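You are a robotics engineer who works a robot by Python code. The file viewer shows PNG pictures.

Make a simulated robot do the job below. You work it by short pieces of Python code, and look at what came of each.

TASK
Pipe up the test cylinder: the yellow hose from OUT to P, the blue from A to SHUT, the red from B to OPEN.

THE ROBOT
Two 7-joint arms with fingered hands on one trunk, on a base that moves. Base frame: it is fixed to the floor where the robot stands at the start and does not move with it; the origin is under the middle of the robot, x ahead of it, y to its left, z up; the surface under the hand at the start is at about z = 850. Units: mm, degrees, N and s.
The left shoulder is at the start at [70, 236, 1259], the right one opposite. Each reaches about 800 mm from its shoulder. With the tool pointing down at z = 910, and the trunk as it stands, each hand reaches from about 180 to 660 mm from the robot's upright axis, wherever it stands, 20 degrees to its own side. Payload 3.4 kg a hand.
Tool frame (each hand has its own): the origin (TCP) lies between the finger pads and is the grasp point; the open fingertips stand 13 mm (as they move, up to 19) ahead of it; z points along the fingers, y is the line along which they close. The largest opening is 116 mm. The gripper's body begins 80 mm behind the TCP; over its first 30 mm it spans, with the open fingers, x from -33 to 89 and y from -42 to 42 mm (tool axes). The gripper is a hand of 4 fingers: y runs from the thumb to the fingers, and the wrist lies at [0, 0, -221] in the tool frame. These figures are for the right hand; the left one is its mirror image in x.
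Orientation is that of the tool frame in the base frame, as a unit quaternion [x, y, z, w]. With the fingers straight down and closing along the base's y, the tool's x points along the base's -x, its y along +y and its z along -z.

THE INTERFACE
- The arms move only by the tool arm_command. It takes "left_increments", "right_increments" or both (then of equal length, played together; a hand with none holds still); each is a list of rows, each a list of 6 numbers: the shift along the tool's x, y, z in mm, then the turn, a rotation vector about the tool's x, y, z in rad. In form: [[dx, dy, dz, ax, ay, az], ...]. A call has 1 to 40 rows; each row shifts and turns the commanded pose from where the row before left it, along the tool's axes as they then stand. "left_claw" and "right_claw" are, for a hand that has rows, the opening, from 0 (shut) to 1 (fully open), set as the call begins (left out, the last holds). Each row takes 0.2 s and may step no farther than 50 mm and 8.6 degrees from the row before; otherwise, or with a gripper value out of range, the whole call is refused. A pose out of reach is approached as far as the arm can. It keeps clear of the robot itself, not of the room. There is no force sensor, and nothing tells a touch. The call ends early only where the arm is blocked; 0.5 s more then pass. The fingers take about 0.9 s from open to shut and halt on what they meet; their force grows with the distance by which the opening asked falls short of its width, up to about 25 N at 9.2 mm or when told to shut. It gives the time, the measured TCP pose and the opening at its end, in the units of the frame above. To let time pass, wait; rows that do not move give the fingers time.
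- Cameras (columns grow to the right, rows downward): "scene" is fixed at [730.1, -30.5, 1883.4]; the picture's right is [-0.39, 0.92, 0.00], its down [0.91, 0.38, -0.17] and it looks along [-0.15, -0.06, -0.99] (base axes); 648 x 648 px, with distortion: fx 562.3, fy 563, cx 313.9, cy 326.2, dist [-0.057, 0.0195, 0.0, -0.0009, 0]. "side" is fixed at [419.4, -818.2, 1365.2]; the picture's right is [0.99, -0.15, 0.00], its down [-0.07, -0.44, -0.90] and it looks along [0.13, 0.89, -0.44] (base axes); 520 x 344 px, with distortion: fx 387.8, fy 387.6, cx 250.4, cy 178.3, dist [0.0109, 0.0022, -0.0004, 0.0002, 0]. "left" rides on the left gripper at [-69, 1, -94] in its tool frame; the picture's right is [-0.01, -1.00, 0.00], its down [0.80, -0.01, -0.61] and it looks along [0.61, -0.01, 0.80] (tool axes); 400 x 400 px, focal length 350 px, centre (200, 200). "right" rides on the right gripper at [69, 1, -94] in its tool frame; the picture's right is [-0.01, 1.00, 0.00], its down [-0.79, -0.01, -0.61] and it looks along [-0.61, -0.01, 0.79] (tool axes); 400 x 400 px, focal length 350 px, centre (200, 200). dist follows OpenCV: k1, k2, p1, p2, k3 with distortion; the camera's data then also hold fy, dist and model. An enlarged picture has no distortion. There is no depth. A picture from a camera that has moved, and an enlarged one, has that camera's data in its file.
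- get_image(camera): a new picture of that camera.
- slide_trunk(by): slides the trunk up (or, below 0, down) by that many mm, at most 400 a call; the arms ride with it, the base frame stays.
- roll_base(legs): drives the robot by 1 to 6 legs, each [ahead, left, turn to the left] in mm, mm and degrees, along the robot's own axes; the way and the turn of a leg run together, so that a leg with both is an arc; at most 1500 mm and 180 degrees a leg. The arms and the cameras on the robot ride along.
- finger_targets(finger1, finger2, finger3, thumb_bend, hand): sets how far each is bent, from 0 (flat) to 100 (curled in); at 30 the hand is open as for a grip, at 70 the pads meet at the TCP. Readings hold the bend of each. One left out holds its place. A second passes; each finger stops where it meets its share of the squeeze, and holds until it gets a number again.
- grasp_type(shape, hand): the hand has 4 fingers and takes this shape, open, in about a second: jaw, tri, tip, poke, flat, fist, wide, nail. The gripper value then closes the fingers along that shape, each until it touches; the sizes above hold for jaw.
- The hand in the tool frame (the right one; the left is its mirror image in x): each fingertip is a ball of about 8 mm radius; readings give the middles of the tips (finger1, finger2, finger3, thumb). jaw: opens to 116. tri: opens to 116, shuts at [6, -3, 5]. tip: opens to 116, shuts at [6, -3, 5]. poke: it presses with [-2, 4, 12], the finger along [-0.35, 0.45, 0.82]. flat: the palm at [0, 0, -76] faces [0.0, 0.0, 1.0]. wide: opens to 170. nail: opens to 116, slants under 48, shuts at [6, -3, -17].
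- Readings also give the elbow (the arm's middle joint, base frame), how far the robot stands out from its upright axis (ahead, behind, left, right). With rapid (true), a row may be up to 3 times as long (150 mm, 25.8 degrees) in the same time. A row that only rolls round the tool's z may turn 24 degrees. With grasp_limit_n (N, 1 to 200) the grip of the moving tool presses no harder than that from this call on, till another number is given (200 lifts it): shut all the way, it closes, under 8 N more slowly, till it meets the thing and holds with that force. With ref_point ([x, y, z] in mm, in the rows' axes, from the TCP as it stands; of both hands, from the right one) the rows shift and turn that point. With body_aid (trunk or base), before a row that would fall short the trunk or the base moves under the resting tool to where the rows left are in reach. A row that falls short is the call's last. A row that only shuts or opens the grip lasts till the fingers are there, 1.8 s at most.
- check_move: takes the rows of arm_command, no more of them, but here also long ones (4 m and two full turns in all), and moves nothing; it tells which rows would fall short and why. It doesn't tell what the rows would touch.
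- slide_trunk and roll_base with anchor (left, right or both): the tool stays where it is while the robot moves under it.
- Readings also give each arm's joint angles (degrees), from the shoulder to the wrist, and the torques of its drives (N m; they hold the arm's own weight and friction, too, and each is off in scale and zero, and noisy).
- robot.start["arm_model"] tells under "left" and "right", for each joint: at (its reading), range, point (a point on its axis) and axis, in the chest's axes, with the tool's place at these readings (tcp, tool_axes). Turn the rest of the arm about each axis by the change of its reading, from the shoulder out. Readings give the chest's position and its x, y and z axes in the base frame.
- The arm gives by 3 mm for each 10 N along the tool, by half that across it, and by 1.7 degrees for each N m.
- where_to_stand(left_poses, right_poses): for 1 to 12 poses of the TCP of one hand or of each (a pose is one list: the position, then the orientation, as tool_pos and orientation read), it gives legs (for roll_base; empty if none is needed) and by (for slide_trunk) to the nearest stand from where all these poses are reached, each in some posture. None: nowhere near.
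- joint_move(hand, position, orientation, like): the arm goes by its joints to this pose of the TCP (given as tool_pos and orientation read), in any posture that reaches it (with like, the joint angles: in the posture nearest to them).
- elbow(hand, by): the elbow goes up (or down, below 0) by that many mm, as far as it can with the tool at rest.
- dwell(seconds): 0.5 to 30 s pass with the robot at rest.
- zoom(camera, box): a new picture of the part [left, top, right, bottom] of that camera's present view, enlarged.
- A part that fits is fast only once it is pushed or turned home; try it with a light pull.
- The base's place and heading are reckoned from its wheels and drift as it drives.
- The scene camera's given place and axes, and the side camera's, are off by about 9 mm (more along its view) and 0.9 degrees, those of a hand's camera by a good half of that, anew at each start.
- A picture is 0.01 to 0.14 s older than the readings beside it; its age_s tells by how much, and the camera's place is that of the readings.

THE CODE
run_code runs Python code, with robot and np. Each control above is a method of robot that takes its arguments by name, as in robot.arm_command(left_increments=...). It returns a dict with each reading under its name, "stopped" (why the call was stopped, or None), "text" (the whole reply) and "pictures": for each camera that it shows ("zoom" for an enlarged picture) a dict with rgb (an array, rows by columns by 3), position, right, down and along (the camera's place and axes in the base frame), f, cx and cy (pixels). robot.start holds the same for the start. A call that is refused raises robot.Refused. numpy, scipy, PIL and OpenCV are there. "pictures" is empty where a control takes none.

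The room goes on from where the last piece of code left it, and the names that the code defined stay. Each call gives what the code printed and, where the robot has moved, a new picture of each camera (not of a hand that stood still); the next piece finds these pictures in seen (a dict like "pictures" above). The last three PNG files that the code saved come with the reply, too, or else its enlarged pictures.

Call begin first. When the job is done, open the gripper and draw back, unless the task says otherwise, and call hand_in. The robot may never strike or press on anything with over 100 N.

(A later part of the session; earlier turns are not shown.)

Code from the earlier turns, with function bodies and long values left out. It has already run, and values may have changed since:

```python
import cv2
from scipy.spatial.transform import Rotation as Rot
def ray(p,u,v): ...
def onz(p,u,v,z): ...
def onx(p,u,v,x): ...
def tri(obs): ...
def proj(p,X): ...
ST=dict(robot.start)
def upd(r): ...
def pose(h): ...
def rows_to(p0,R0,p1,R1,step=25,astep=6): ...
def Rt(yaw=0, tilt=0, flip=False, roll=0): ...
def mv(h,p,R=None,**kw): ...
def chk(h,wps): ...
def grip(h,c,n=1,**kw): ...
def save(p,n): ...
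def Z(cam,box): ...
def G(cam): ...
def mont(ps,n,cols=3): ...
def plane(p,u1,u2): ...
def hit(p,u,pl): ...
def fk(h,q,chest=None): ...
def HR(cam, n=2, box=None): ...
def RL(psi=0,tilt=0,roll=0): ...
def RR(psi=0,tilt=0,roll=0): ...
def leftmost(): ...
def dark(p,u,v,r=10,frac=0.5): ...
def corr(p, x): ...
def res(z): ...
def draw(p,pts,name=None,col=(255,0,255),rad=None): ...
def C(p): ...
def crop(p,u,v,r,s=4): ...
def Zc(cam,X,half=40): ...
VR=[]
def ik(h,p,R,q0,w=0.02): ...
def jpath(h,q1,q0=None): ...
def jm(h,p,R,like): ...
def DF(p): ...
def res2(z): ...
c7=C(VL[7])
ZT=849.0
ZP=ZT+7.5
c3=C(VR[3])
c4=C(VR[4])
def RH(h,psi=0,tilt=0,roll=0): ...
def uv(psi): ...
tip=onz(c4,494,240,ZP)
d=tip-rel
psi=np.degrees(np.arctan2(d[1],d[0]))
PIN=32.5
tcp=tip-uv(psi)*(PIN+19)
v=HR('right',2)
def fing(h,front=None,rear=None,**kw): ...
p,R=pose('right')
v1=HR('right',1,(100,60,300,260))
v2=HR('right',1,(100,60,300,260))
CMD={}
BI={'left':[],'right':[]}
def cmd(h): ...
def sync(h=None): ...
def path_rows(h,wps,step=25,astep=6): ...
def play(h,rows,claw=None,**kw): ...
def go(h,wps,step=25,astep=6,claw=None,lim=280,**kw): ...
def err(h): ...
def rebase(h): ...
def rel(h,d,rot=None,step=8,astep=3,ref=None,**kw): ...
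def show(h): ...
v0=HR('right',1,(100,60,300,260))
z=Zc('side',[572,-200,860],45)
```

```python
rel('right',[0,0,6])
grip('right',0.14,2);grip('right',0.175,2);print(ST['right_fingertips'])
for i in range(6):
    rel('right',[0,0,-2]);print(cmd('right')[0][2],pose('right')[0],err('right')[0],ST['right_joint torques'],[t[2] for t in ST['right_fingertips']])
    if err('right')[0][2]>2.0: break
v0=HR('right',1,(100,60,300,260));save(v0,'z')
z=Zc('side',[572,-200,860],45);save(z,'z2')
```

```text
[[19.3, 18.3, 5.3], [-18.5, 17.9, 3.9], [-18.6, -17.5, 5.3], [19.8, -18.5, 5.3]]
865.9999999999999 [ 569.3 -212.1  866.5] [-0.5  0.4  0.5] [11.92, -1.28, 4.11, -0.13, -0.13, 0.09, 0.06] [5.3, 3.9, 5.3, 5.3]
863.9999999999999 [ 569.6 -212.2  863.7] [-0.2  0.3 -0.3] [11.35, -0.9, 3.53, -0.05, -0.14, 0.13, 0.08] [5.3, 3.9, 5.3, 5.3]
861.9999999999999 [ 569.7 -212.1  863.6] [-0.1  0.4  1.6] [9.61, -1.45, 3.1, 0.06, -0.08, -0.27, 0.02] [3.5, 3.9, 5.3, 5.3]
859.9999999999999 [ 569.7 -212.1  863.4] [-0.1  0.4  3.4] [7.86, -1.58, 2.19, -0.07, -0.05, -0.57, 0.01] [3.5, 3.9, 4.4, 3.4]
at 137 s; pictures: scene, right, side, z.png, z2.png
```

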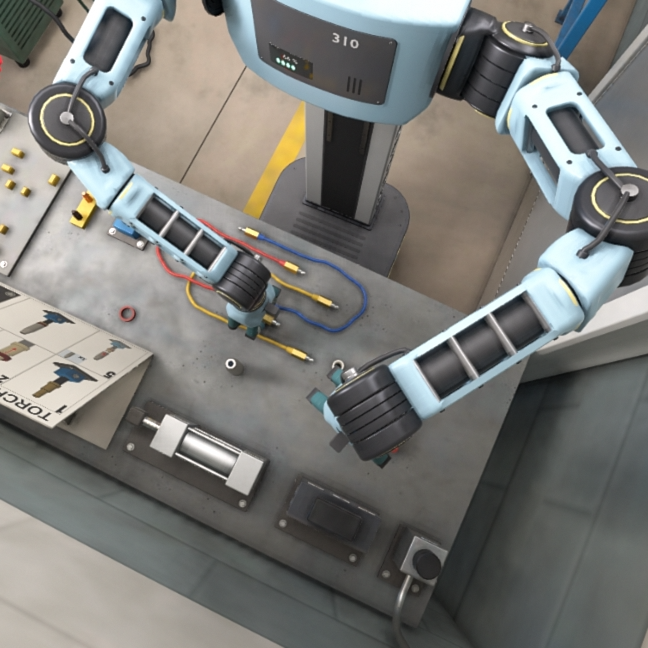

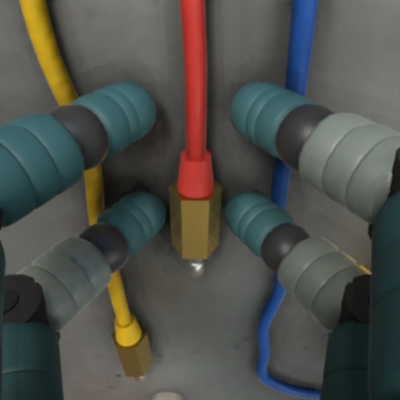

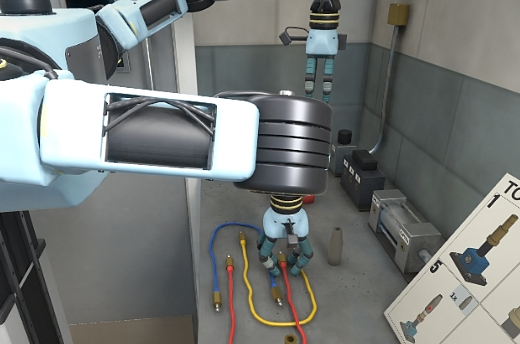

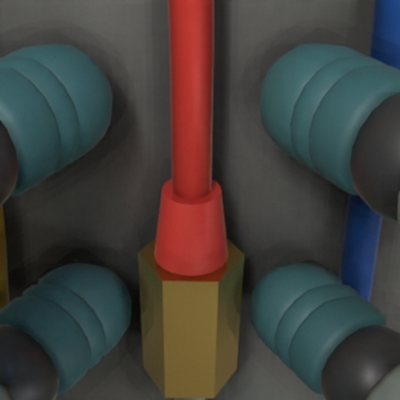

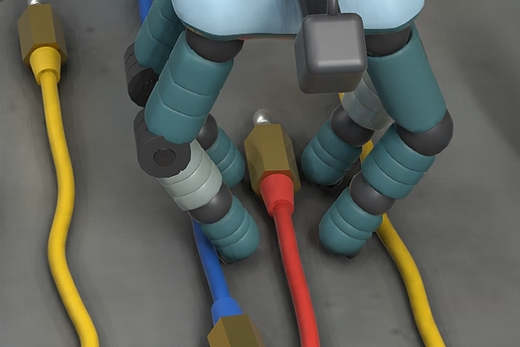

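```python
rel('right',[0,0,2])
fing('right',front=70)
v1=HR('right',1,(100,60,300,260))
rel('right',[0,0,25],step=5);show('right');print(ST['right_fingertips'])
v2=HR('right',1,(100,60,300,260))
mont([v1,v2],'z')
z=Zc('side',[572,-200,880],45);save(z,'z2')
```

```text
tips [[18.9, 18.9, 5.4], [-18.6, 17.8, 7.0], [-18.6, -11.5, 6.0], [19.0, -18.4, 5.3]] [62.0, 63.0, 67.0, 63.0]
right [ 569.4 -213.2  887.8] err [-0.4 -0.7  0.8] [ 0.16 -0.01  0.54] J [88.2, 11.7, -114.3, 91.5, -92.9, 65.2, 85.4] t 139.4
[[18.9, 18.9, 5.4], [-18.8, 12.1, 6.7], [-18.9, -2.9, 5.0], [19.0, -18.4, 5.3]]
at 139 s; pictures: scene, right, side, z.png, z2.png
```

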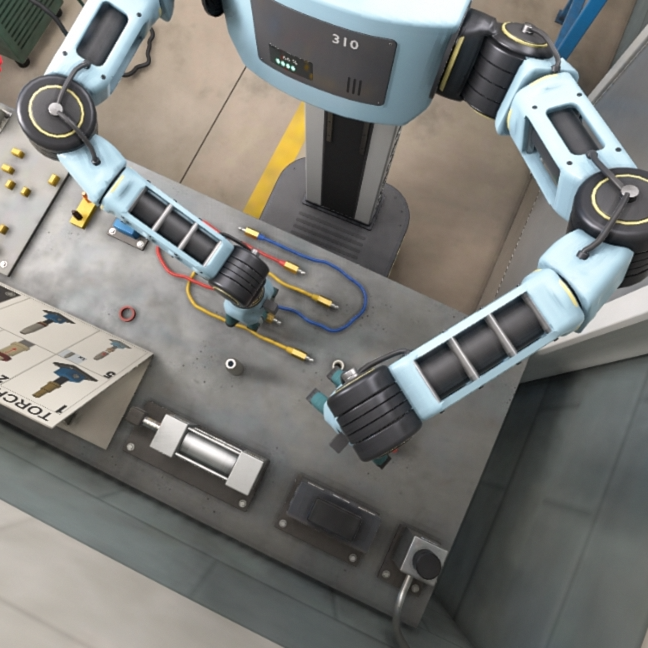

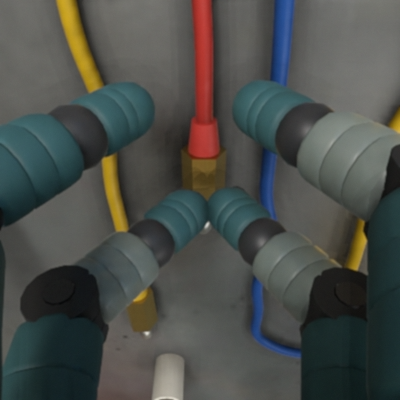

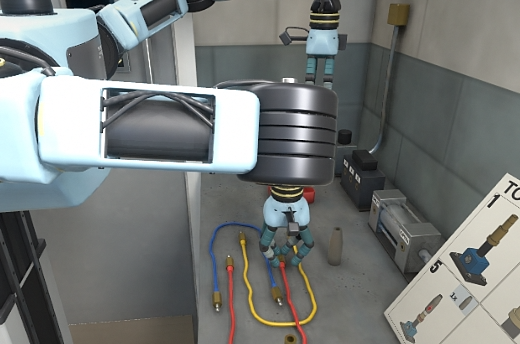

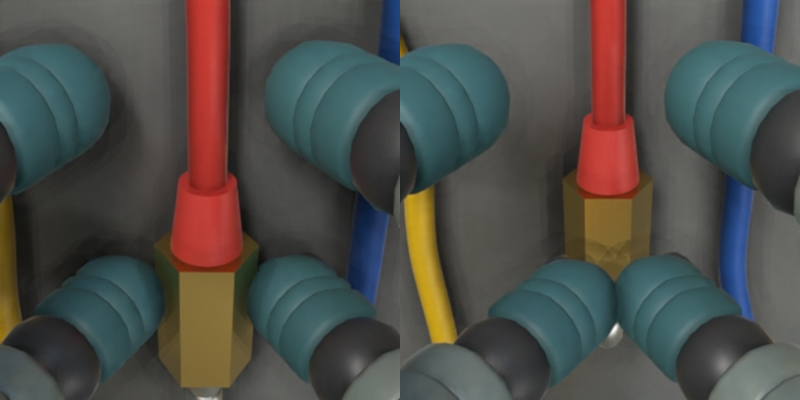

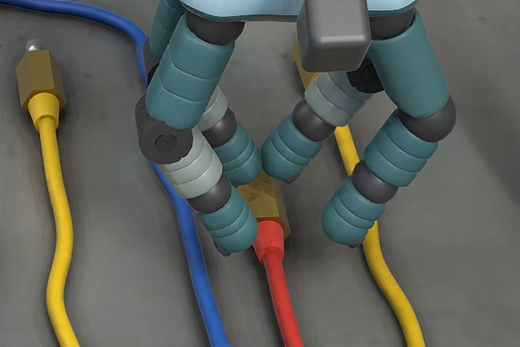

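```python
grip('right',0.2,2)
rel('right',[0,0,45],step=15)
p,R=pose('right');z1=Zc('side',p+[0,-19,10],44)
r=upd(robot.grasp_type(shape='nail',hand='right'));show('right')
grip('right',0.23,3);print(ST['right_fingertips'],ST['right_opening'],ST['right_bend'])
z2=Zc('side',p+[0,-19,15],44)
v=HR('right',2);save(v,'z')
mont([cv2.resize(z['rgb'],None,fx=1.5,fy=1.5,interpolation=cv2.INTER_CUBIC) for z in (z1,z2)],'z2')
```

```text
right [ 568.7 -213.9  932.3] err [-1.1 -1.4  0.3] [ 0.16 -0.01  0.54] J [92.6, 13.9, -111.0, 95.6, -89.6, 69.2, 85.6] t 142.4
[[19.0, 20.7, -18.3], [-18.5, 21.1, -16.9], [-20.3, -21.4, -18.1], [19.3, -21.1, -18.2]] 26.5 [66.0, 65.0, 66.0, 48.0]
at 145 s; pictures: scene, right, side, z.png, z2.png
```

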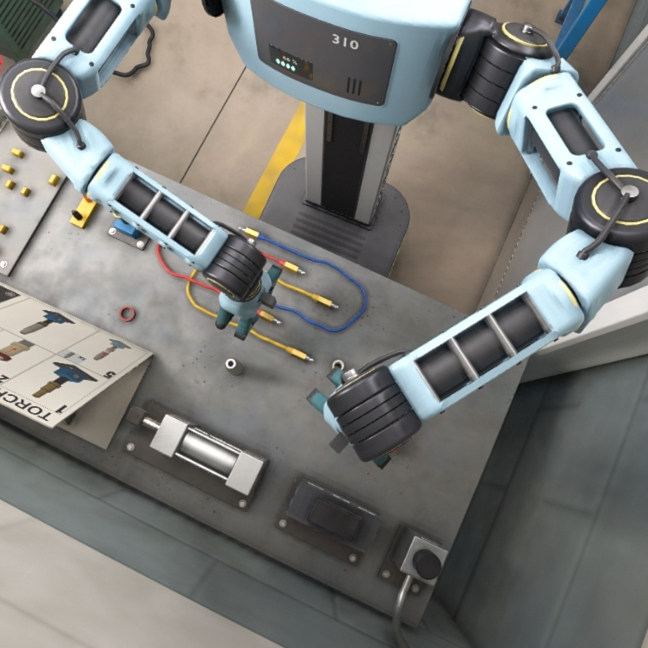

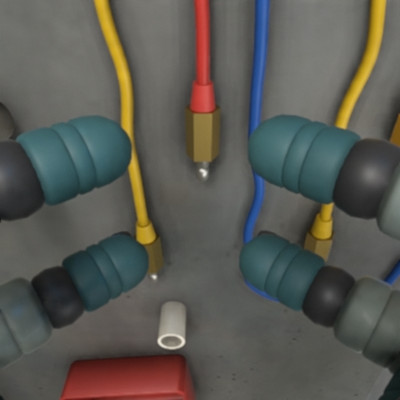

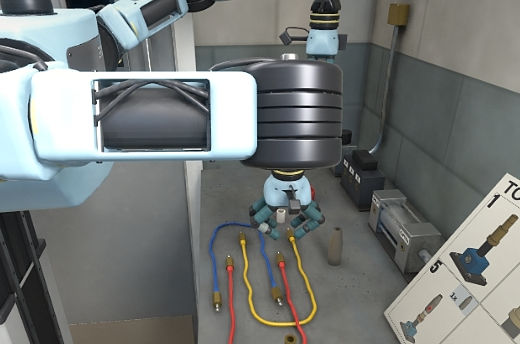

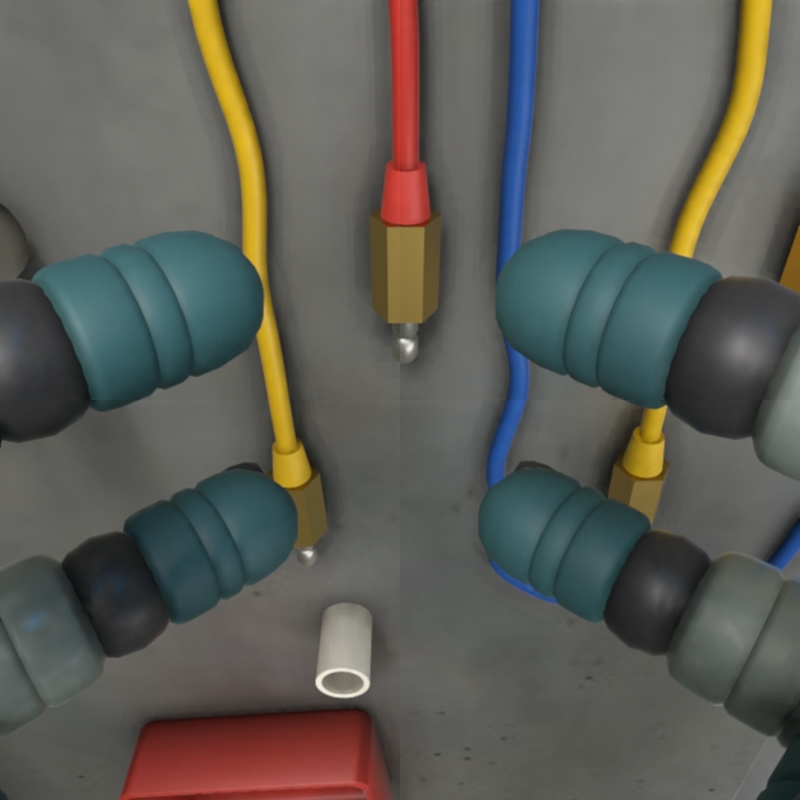

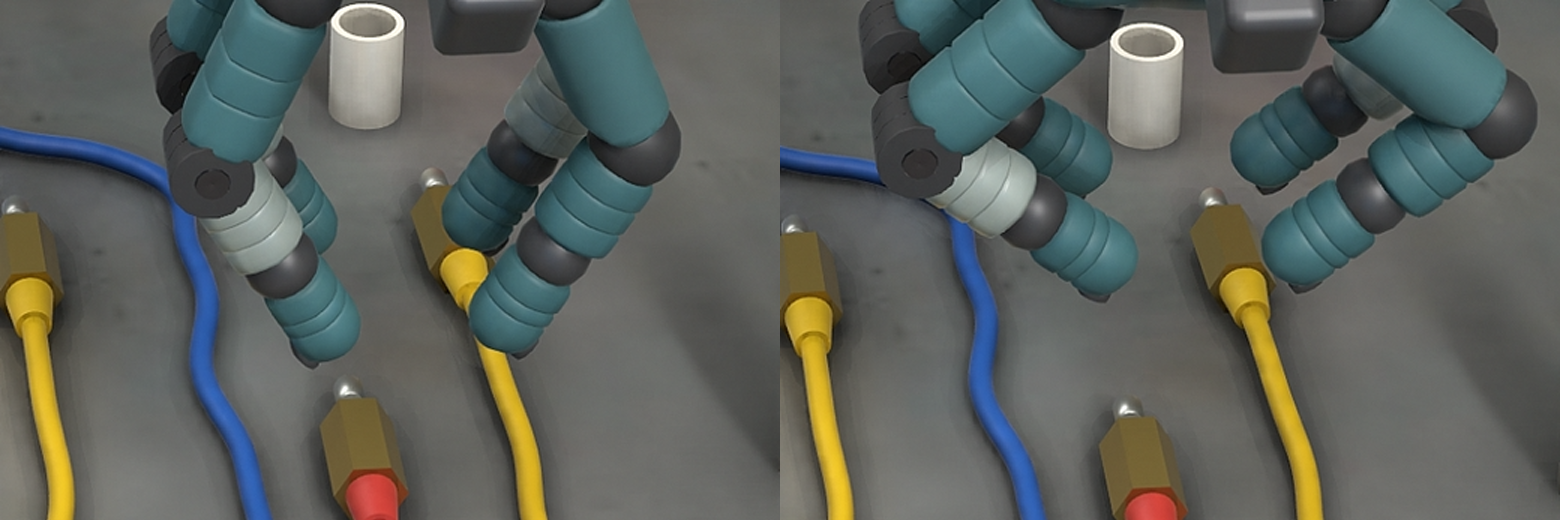

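```python
cv=C(v);tip=onz(cv,405,364,ZP);rl=onz(cv,405,170,ZP);d=tip-rl;psi=np.degrees(np.arctan2(d[1],d[0]));print(tip,rl,np.linalg.norm(d),psi)
# finger midline as the camera sees it
p,R=pose('right')
print('mid of fingers in tool frame',R.T@(onz(cv,(297+479)/2,525,p[2]+18)-p),R.T@(onz(cv,(264+496)/2,300,p[2]+18)-p))
tcp=tip-uv(psi)*(PIN+19)
grip('right',0.19,2);print(ST['right_fingertips'])
mv('right',[tcp[0]+0.5,tcp[1],880],RR(psi),step=12);show('right')
mv('right',[tcp[0]+0.5,tcp[1],848],RR(psi),step=8);show('right')
def probe(h,n=6,dz=-1.5,thr=1.6):
    e0=err(h)[0][2]
    for i in range(n):
        rel(h,[0,0,dz]);print(round(cmd(h)[0][2],1),pose(h)[0],err(h)[0],ST[h+'_joint torques'][:4],[t[2] for t in ST[h+'_fingertips']])
        if err(h)[0][2]-e0>thr: return True
    return False
probe('right',8)
v0=HR('right',1,(100,100,300,300));save(v0,'z')
z=Zc('side',[572,-200,860],44);save(z,'z2')
```

```text
[ 569.74 -159.62  856.5 ] [ 565.27 -214.13  856.5 ] 54.69742804879607 85.31034287794931
mid of fingers in tool frame [-17.3    0.47 -17.95] [ 18.9    0.27 -18.05]
[[19.0, 18.5, -17.8], [-18.6, 17.6, -17.4], [-19.5, -19.2, -17.5], [19.5, -18.8, -17.2]]
right [ 566.4 -212.6  879.8] err [ 0.37 -1.65 -0.2 ] [ 0.16 -0.01  0.23] J [86.9, 11.4, -114.5, 91.3, -94.1, 64.8, 86.0] t 147.4
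right [ 566.6 -212.3  847.9] err [ 0.57 -1.35 -0.1 ] [ 0.16 -0.01  0.23] J [83.2, 9.7, -116.3, 87.2, -96.3, 62.2, 85.2] t 148.6
846.5 [ 567.6 -212.2  846.7] [ 1.57 -1.25  0.2 ] [11.79, -1.44, 4.02, -0.08] [-17.8, -17.2, -17.5, -17.2]
845.0 [ 566.2 -212.   843.5] [ 0.17 -1.05 -1.5 ] [11.55, -1.47, 3.88, -0.01] [-17.8, -17.2, -17.5, -17.2]
843.5 [ 565.4 -212.9  843.4] [-0.63 -1.95 -0.1 ] [11.37, -1.45, 3.78, -0.05] [-18.0, -17.2, -17.5, -17.2]
842.0 [ 566.2 -210.8  844.4] [0.17 0.15 2.4 ] [10.74, -1.56, 3.62, -0.18] [-18.0, -17.5, -17.5, -17.2]
at 151 s; pictures: scene, right, side, z.png, z2.png
```

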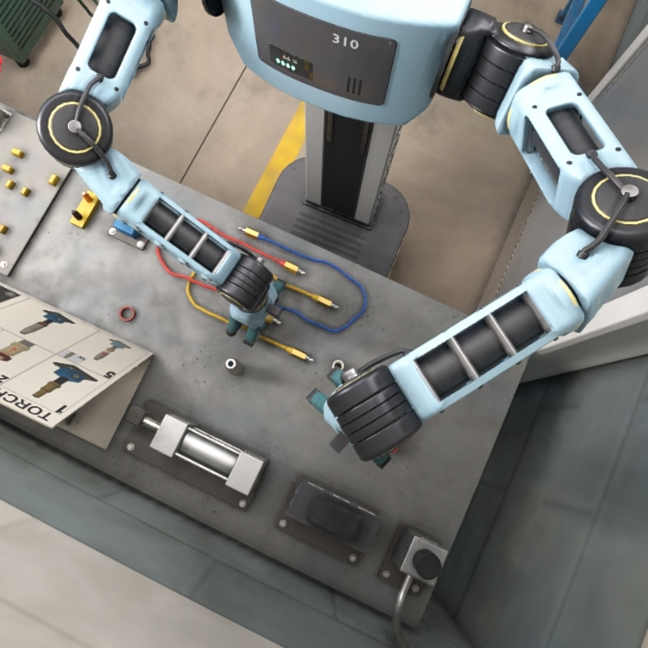

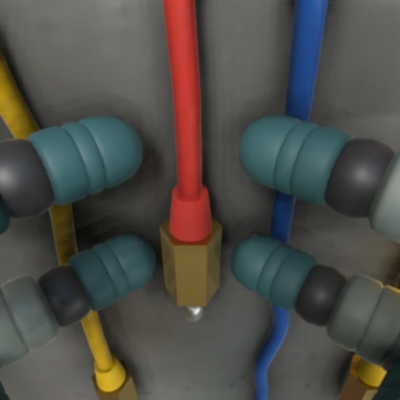

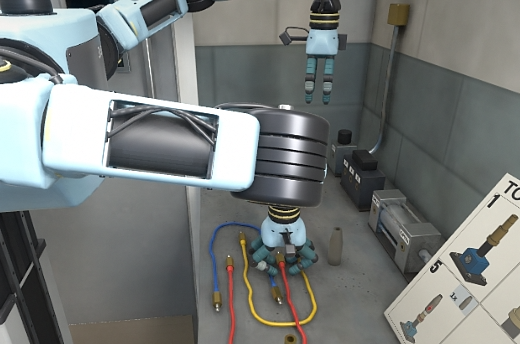

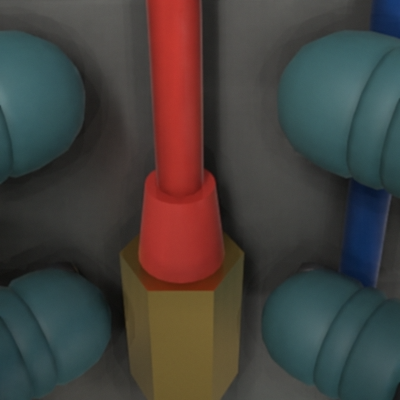

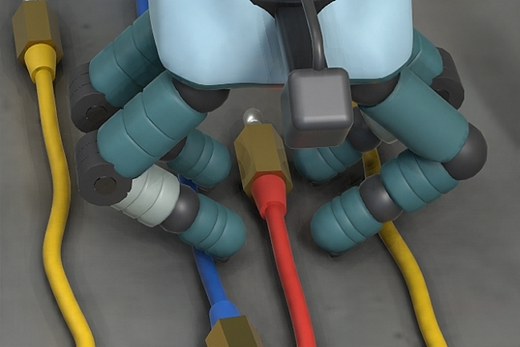

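```python
rel('right',[0,0,-1]);print(err('right')[0],ST['right_joint torques'])
r=grip('right',0,1,grasp_limit_n=5);print(r['right_fingertips'],r['right_opening'],r['right_joint torques'])
v1=HR('right',1,(100,110,300,330-20))
z1=Zc('side',[572,-200,860],44)
rel('right',[0,0,24],step=8);show('right');print(ST['right_fingertips'])
v2=HR('right',1,(100,110,300,310))
mont([v1,v2],'z')
z2=Zc('side',[572,-200,880],44);mont([z1,z2],'z2')
```

```text
[-0.13  0.15  2.9 ] [9.75, -1.6, 3.25, -0.03, -0.11, -0.32, 0.03]
[[18.9, 10.7, -17.4], [-19.4, 15.2, -17.8], [-19.2, -14.6, -18.6], [18.9, -8.4, -16.7]] 5.5 [10.26, -0.78, 3.28, 0.47, -0.01, 0.05, 0.04]
right [ 565.6 -211.3  865.2] err [-0.43 -0.35  0.2 ] [ 0.24 -0.09  0.23] J [85.1, 10.8, -115.1, 89.7, -95.6, 63.7, 85.9] t 154.0
[[18.9, 10.7, -17.4], [-18.9, 11.5, -18.7], [-19.1, -10.3, -19.4], [18.9, -8.4, -16.7]]
at 154 s; pictures: scene, right, side, z.png, z2.png
```

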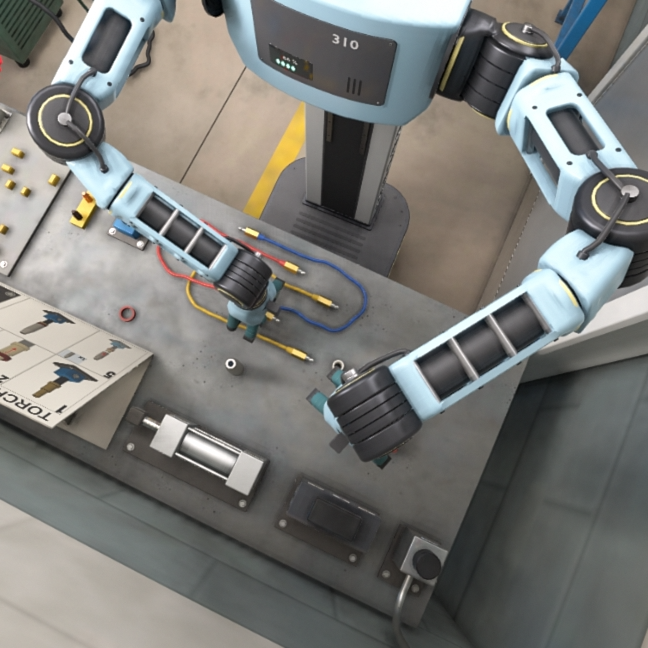

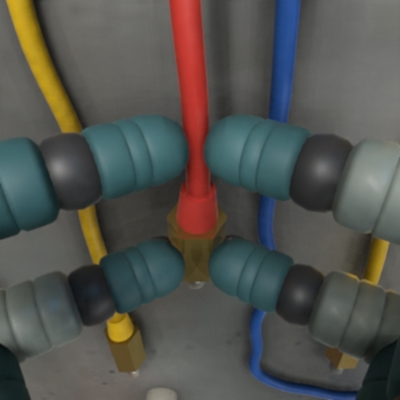

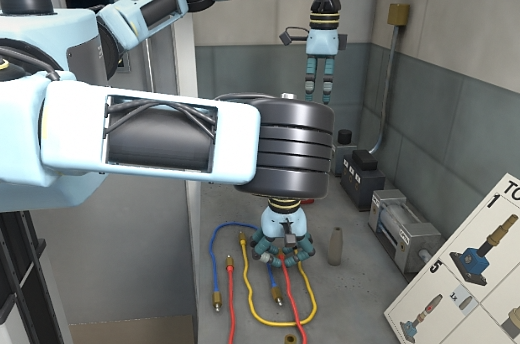

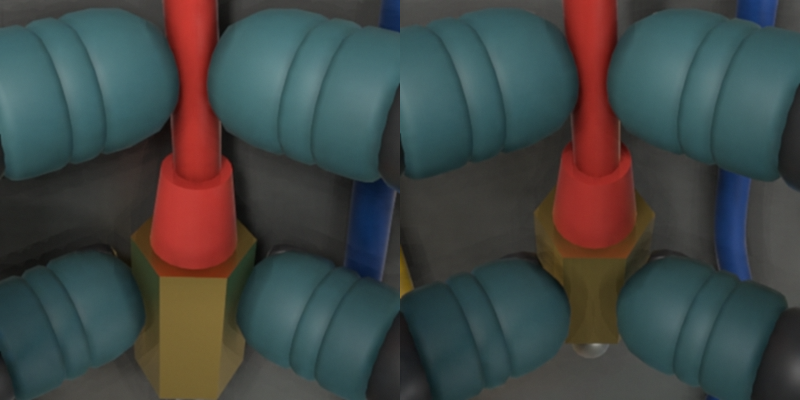

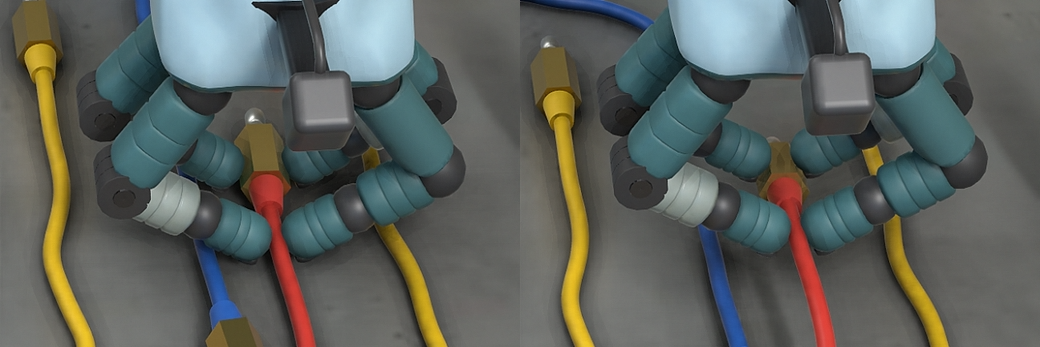

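```python
r=grip('right',0,1,grasp_limit_n=12);print(r['right_fingertips'])
rel('right',[0,0,40],step=8)
v1=HR('right',1,(100,110,300,310))
fing('right',front=56)
v2=HR('right',1,(100,110,300,310))
mont([v1,v2],'z')
z2=Zc('side',[572,-200,910],44);save(z2,'z2')
```

```text
[[18.9, 10.7, -17.4], [-18.9, 11.5, -18.7], [-19.1, -10.3, -19.4], [18.9, -8.4, -16.7]]
tips [[18.9, 10.7, -17.4], [-18.6, 12.5, -14.6], [-18.6, -4.6, -14.9], [18.9, -8.4, -16.7]] [74.0, 71.0, 76.0, 53.0]
at 157 s; pictures: scene, right, side, z.png, z2.png
```

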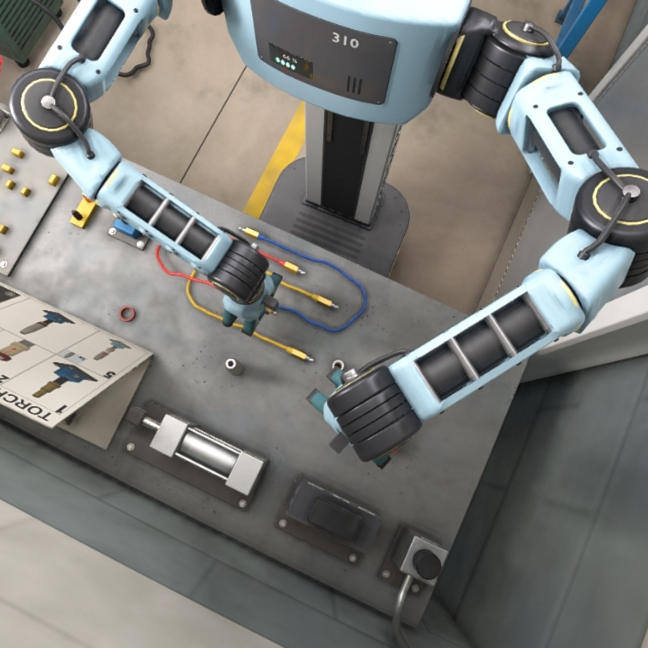

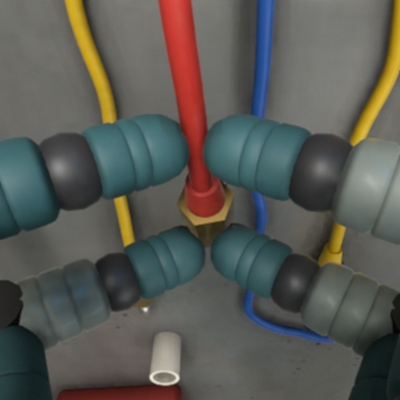

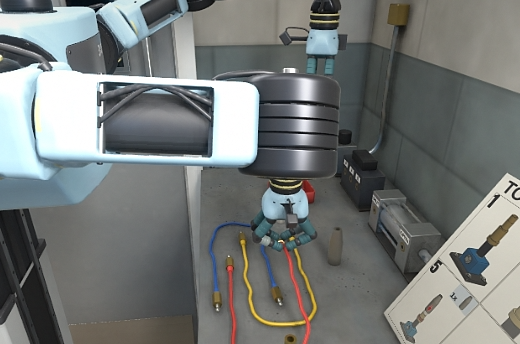

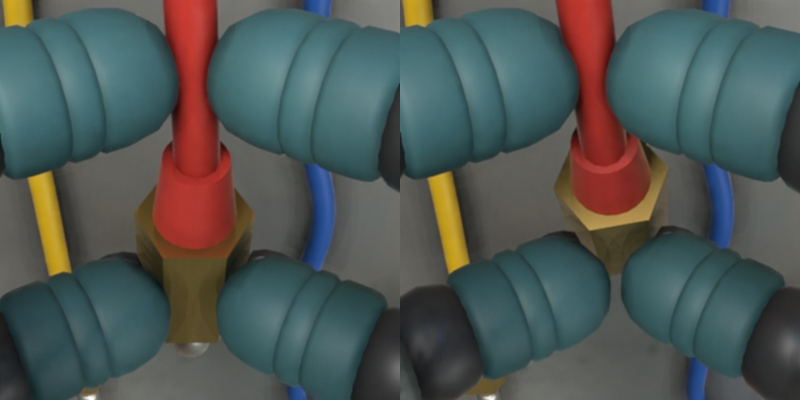

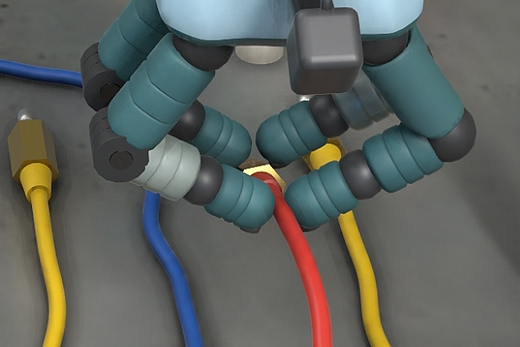

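```python
fing('right',front=45)
v1=HR('right',1,(100,80,300,280))
print(ST['right_opening'])
z2=Zc('side',[572,-200,910],44);save(z2,'z2');save(v1,'z')
```

```text
tips [[18.9, 10.7, -17.4], [-18.9, 20.3, -8.3], [-19.3, -25.0, -3.7], [18.9, -8.4, -16.7]] [74.0, 64.0, 60.0, 53.0]
3.6
at 158 s; pictures: scene, side, z2.png, z.png
```

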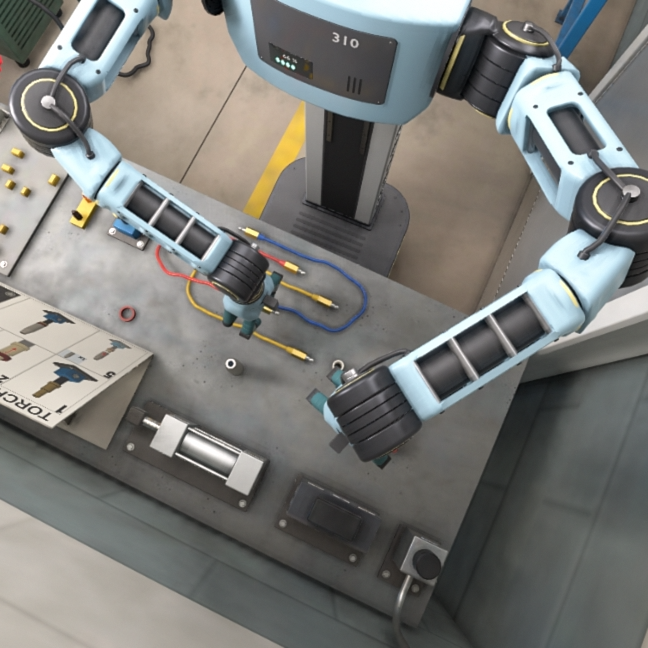

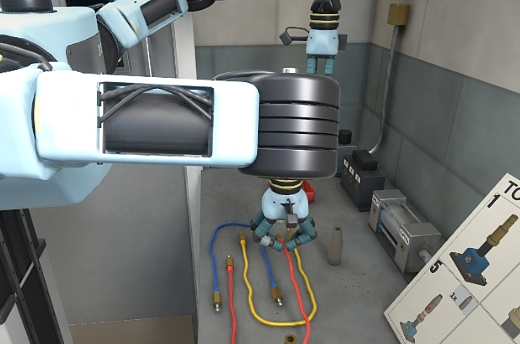

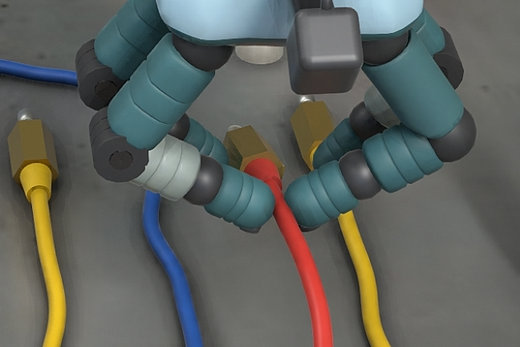

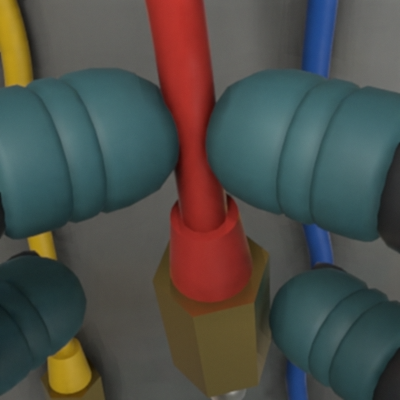

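```python
p,R=cmd('right')
mv('right',[p[0]+3,p[1],852],None,step=10)
v1=HR('right',1,(100,80,300,280))
grip('right',0.2,3,grasp_limit_n=200);print(ST['right_fingertips'])
rel('right',[0,0,60],step=12)
r=upd(robot.grasp_type(shape='jaw',hand='right'));grip('right',0.2,2);show('right')
v=HR('right',2);save(v,'z')
```

```text
[[18.8, 20.2, -18.5], [-18.5, 20.3, -17.5], [-18.8, -20.5, -17.0], [19.5, -19.8, -16.7]]
right [ 568.4 -212.3  911.2] err [-0.63 -1.35 -0.8 ] [ 0.24 -0.09  0.23] J [89.6, 12.8, -112.1, 93.7, -92.2, 67.6, 85.9] t 165.8
at 166 s; pictures: scene, right, side, z.png
```

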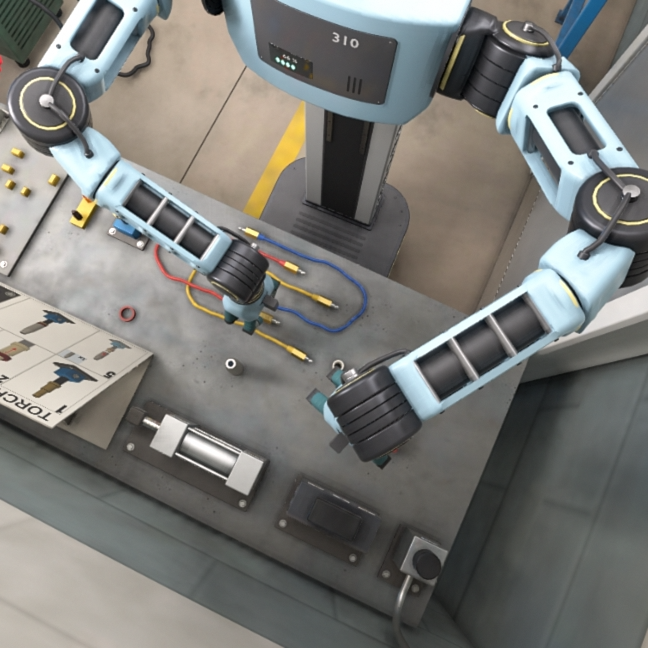

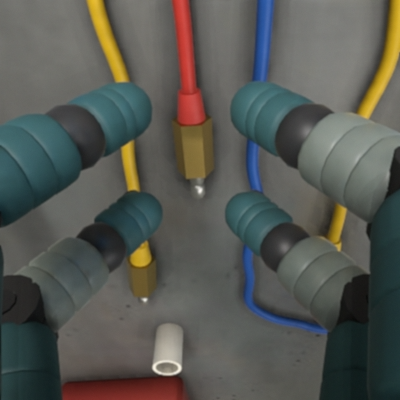

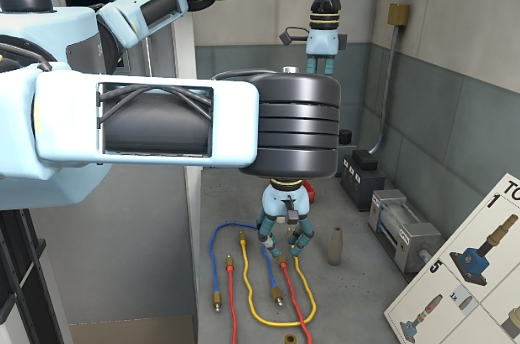

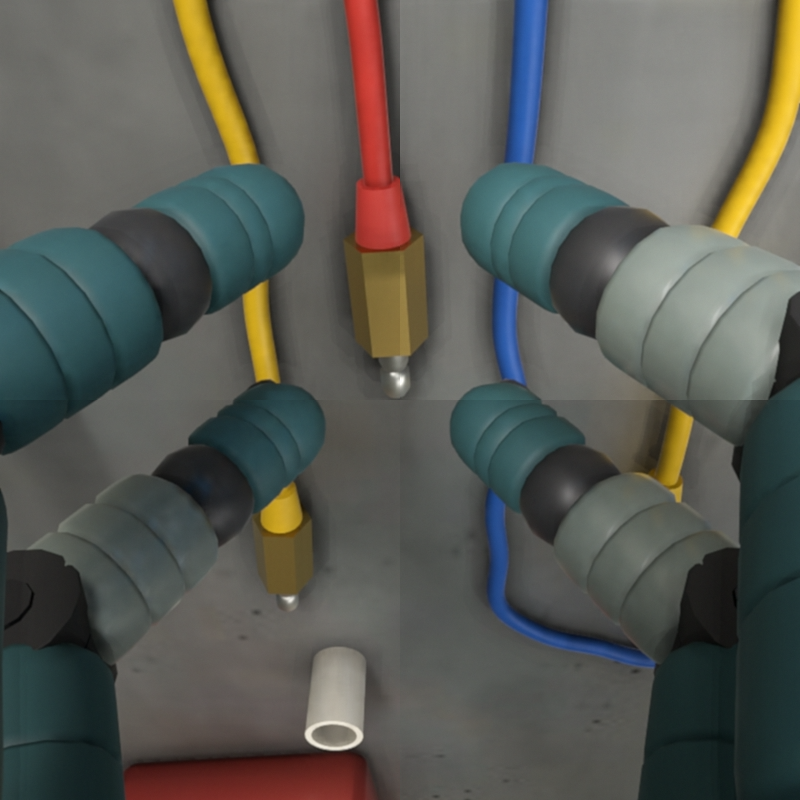

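```python
def plug(cv,ut,ur,z=None):
    z=ZP if z is None else z
    tip=onz(cv,*ut,z);rl=onz(cv,*ur,z);d=tip-rl;psi=np.degrees(np.arctan2(d[1],d[0]));print('tip',tip,'len',round(np.linalg.norm(d),1),'psi',round(psi,1));return tip,psi
def probe(h,n=6,dz=-1.0,thr=0.7):
    t0=ST[h+'_joint torques'][0]
    for i in range(n):
        rel(h,[0,0,dz]);t=ST[h+'_joint torques'][0];print(round(cmd(h)[0][2],1),pose(h)[0],err(h)[0],t)
        if t0-t>thr: return True
        t0=max(t0-0.15,min(t0,t)) if t<t0 else t0
    return False
tip,psi=plug(C(v),(396,398),(378,186))
tcp=tip-uv(psi)*(PIN+19)
grip('right',0.18,2)
mv('right',[tcp[0],tcp[1]+0.8,880],RR(psi,-1),step=12)
mv('right',[tcp[0],tcp[1]+0.8,866],None,step=8);show('right')
probe('right')
v0=HR('right',1,(100,60,300,260))
r=grip('right',0,1,grasp_limit_n=6);print(r['right_fingertips'],r['right_opening'],r['right_joint torques'],err('right'))
v1=HR('right',1,(100,60,300,260))
rel('right',[0,0,24],step=8);show('right');print(ST['right_fingertips'])
v2=HR('right',1,(100,60,300,260))
mont([v0,v1,v2],'z')
z2=Zc('side',[572,-200,880],44);save(z2,'z2')
```

```text
tip [ 570.58 -162.83  856.5 ] len 55.1 psi 88.7
right [ 569.5 -214.6  866.5] err [ 0.07 -1.09  0.5 ] [ 0.19 -0.01  0.3 ] J [84.8, 10.1, -115.1, 88.3, -95.3, 64.6, 81.6] t 168.4
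865.0 [ 569.2 -214.3  865.4] [-0.23 -0.79  0.4 ] 11.76
864.0 [ 569.1 -214.3  865.4] [-0.33 -0.79  1.4 ] 12.32
863.0 [ 568.2 -214.7  864. ] [-1.23 -1.19  1.  ] 10.95
[[18.8, 9.5, 5.3], [-18.6, 14.5, 4.0], [-18.9, -14.0, 3.9], [19.4, -9.5, 6.6]] 2.3 [10.72, -0.58, 3.35, 0.2, -0.11, 0.02, 0.03] (array([ 0.17, -1.69,  2.  ]), array([ 0.19, -0.01,  0.3 ]))
right [ 569.9 -214.3  887.1] err [ 0.47 -0.79  0.1 ] [ 0.19 -0.01  0.3 ] J [87.0, 11.3, -113.6, 90.7, -94.0, 66.6, 82.0] t 172.3
[[18.8, 9.5, 5.3], [-19.1, 6.1, 2.0], [-19.6, -7.1, 2.4], [19.4, -9.5, 6.6]]
at 172 s; pictures: scene, right, side, z.png, z2.png
```

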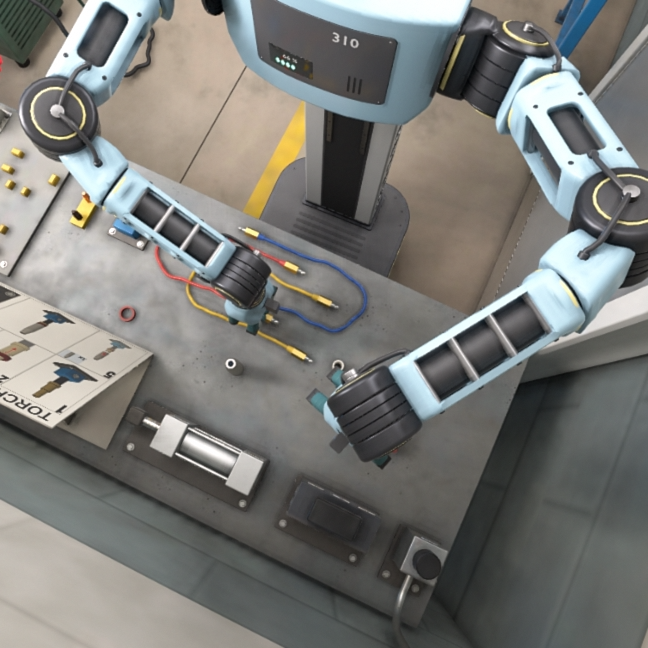

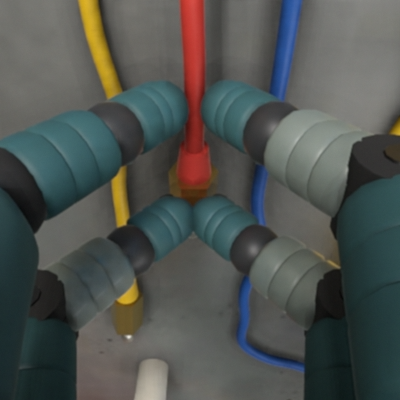

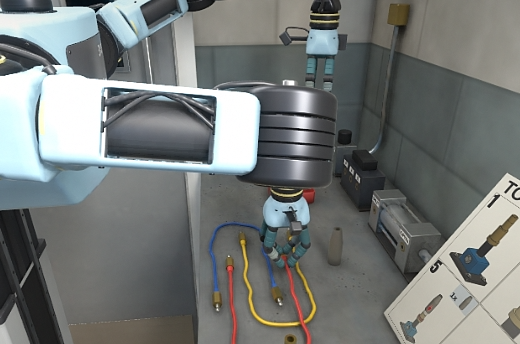

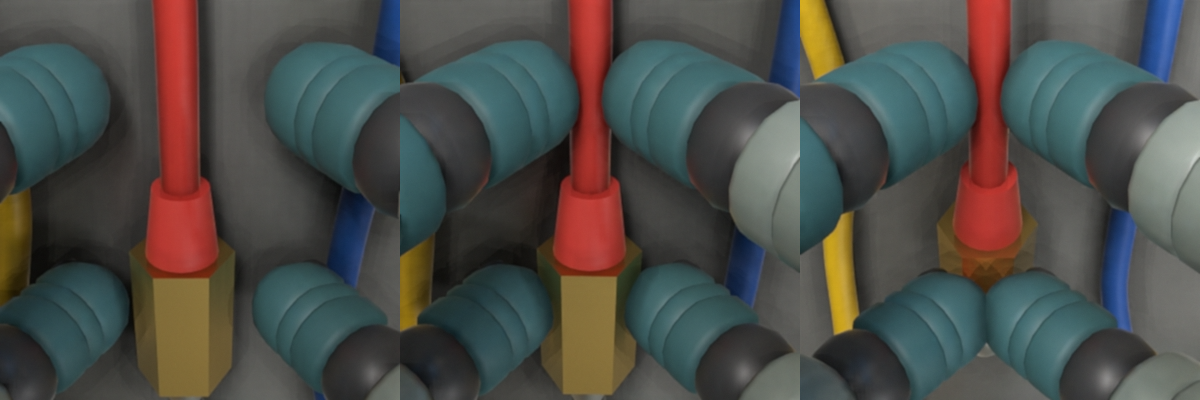

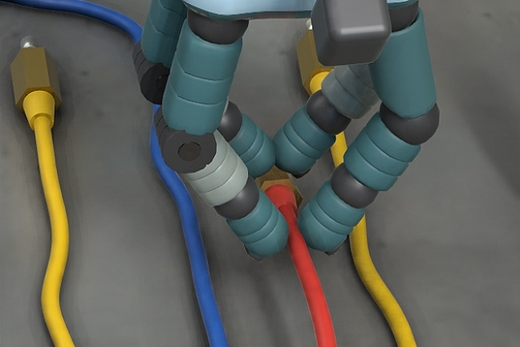

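```python
rel('right',[0,0,-21],step=7)
grip('right',0.18,2,grasp_limit_n=200)
rel('right',[0,0,14],step=7)
v=HR('right',2);save(v,'z')
```

```text
at 176 s; pictures: scene, right, side, z.png
```

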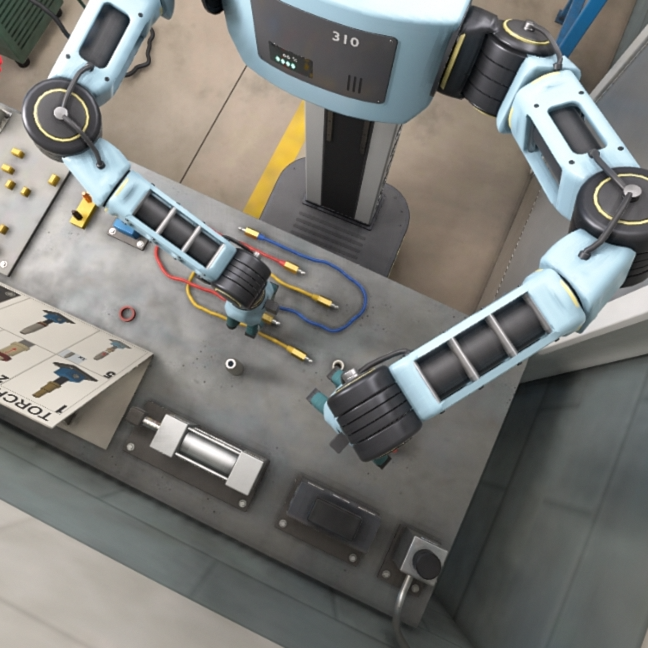

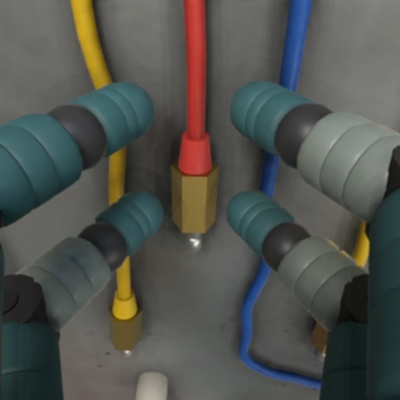

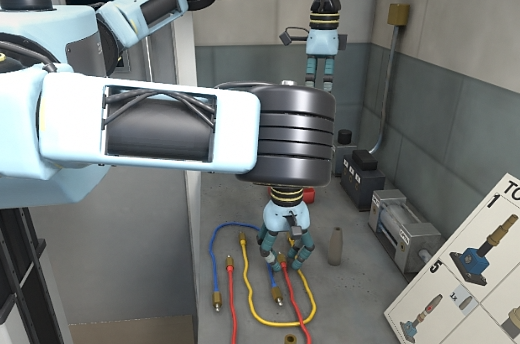

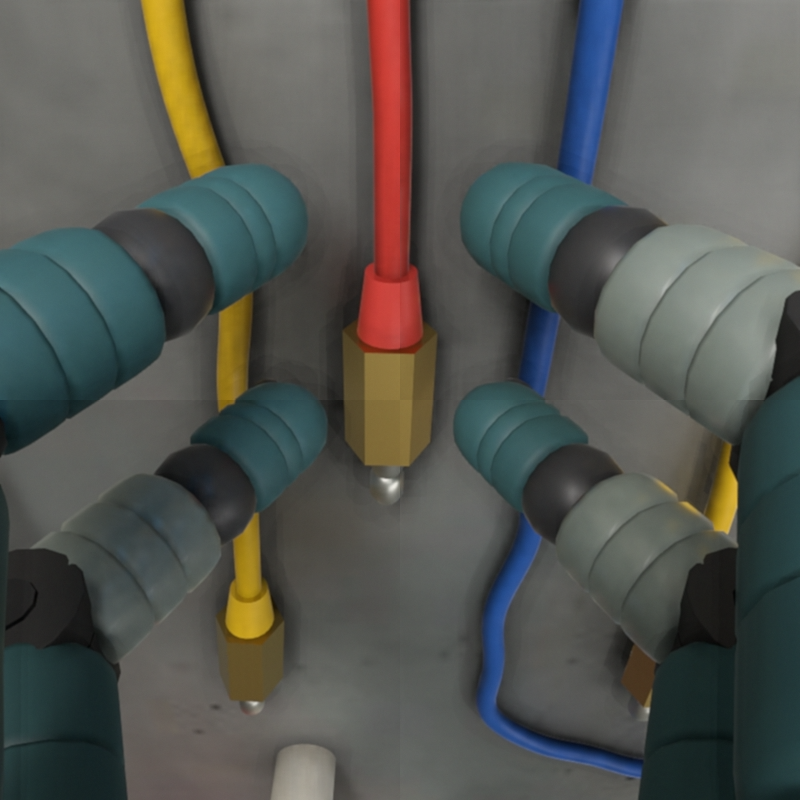

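```python
cv=C(v);tip,psi=plug(cv,(386,504),(393,276));hr=onz(cv,390,333,ZP);print(hr,np.linalg.norm(hr-tip),np.linalg.norm(onz(cv,343,331,ZP)-onz(cv,437,335,ZP)))
tcp=hr-uv(psi)*(7+19)
mv('right',[tcp[0],tcp[1]+0.8,877],RR(psi-1,0),step=12)
mv('right',[tcp[0],tcp[1]+0.8,866],None,step=8);show('right')
probe('right')
v0=HR('right',1,(100,80,300,280))
r=grip('right',0,1,grasp_limit_n=6);print(r['right_fingertips'],r['right_opening'],r['right_joint torques'],err('right'))
v1=HR('right',1,(100,80,300,280))
rel('right',[0,0,24],step=8);show('right');print(ST['right_fingertips'])
v2=HR('right',1,(100,80,300,280))
mont([v0,v1,v2],'z')
z2=Zc('side',[572,-200,880],44);save(z2,'z2')
```

```text
tip [ 572.84 -161.2   856.5 ] len 55.4 psi 86.6
[ 570.48 -204.99  856.5 ] 43.857115595733525 17.289079618089954
right [ 569.6 -233.   865.8] err [ 0.66 -2.86 -0.2 ] [0.01 0.16 0.33] J [85.3, 13.8, -116.2, 91.3, -95.9, 62.8, 84.0] t 177.2
865.0 [ 569.7 -233.   865.7] [ 0.76 -2.86  0.7 ] 11.61
864.0 [ 569.  -229.7  863. ] [ 0.06  0.44 -1.  ] 11.57
863.0 [ 569.  -229.6  862.9] [ 0.06  0.54 -0.1 ] 10.64
[[19.0, 10.8, 5.3], [-18.8, 11.9, 5.0], [-18.7, -12.4, 5.3], [19.4, -9.7, 4.8]] 2.7 [10.69, -0.61, 3.07, 0.29, -0.03, 0.09, 0.01] (array([-0.84, -1.26,  0.4 ]), array([ 0.32, -0.17,  0.33]))
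right [ 569.7 -233.   887. ] err [ 0.76 -2.86 -0.  ] [ 0.16 -0.01  0.33] J [87.6, 15.0, -114.7, 93.8, -94.6, 64.7, 84.4] t 180.8
[[19.2, 9.8, 6.8], [-18.7, 6.0, 3.5], [-18.7, -6.2, 2.4], [19.6, -9.1, 5.7]]
at 181 s; pictures: scene, right, side, z.png, z2.png
```

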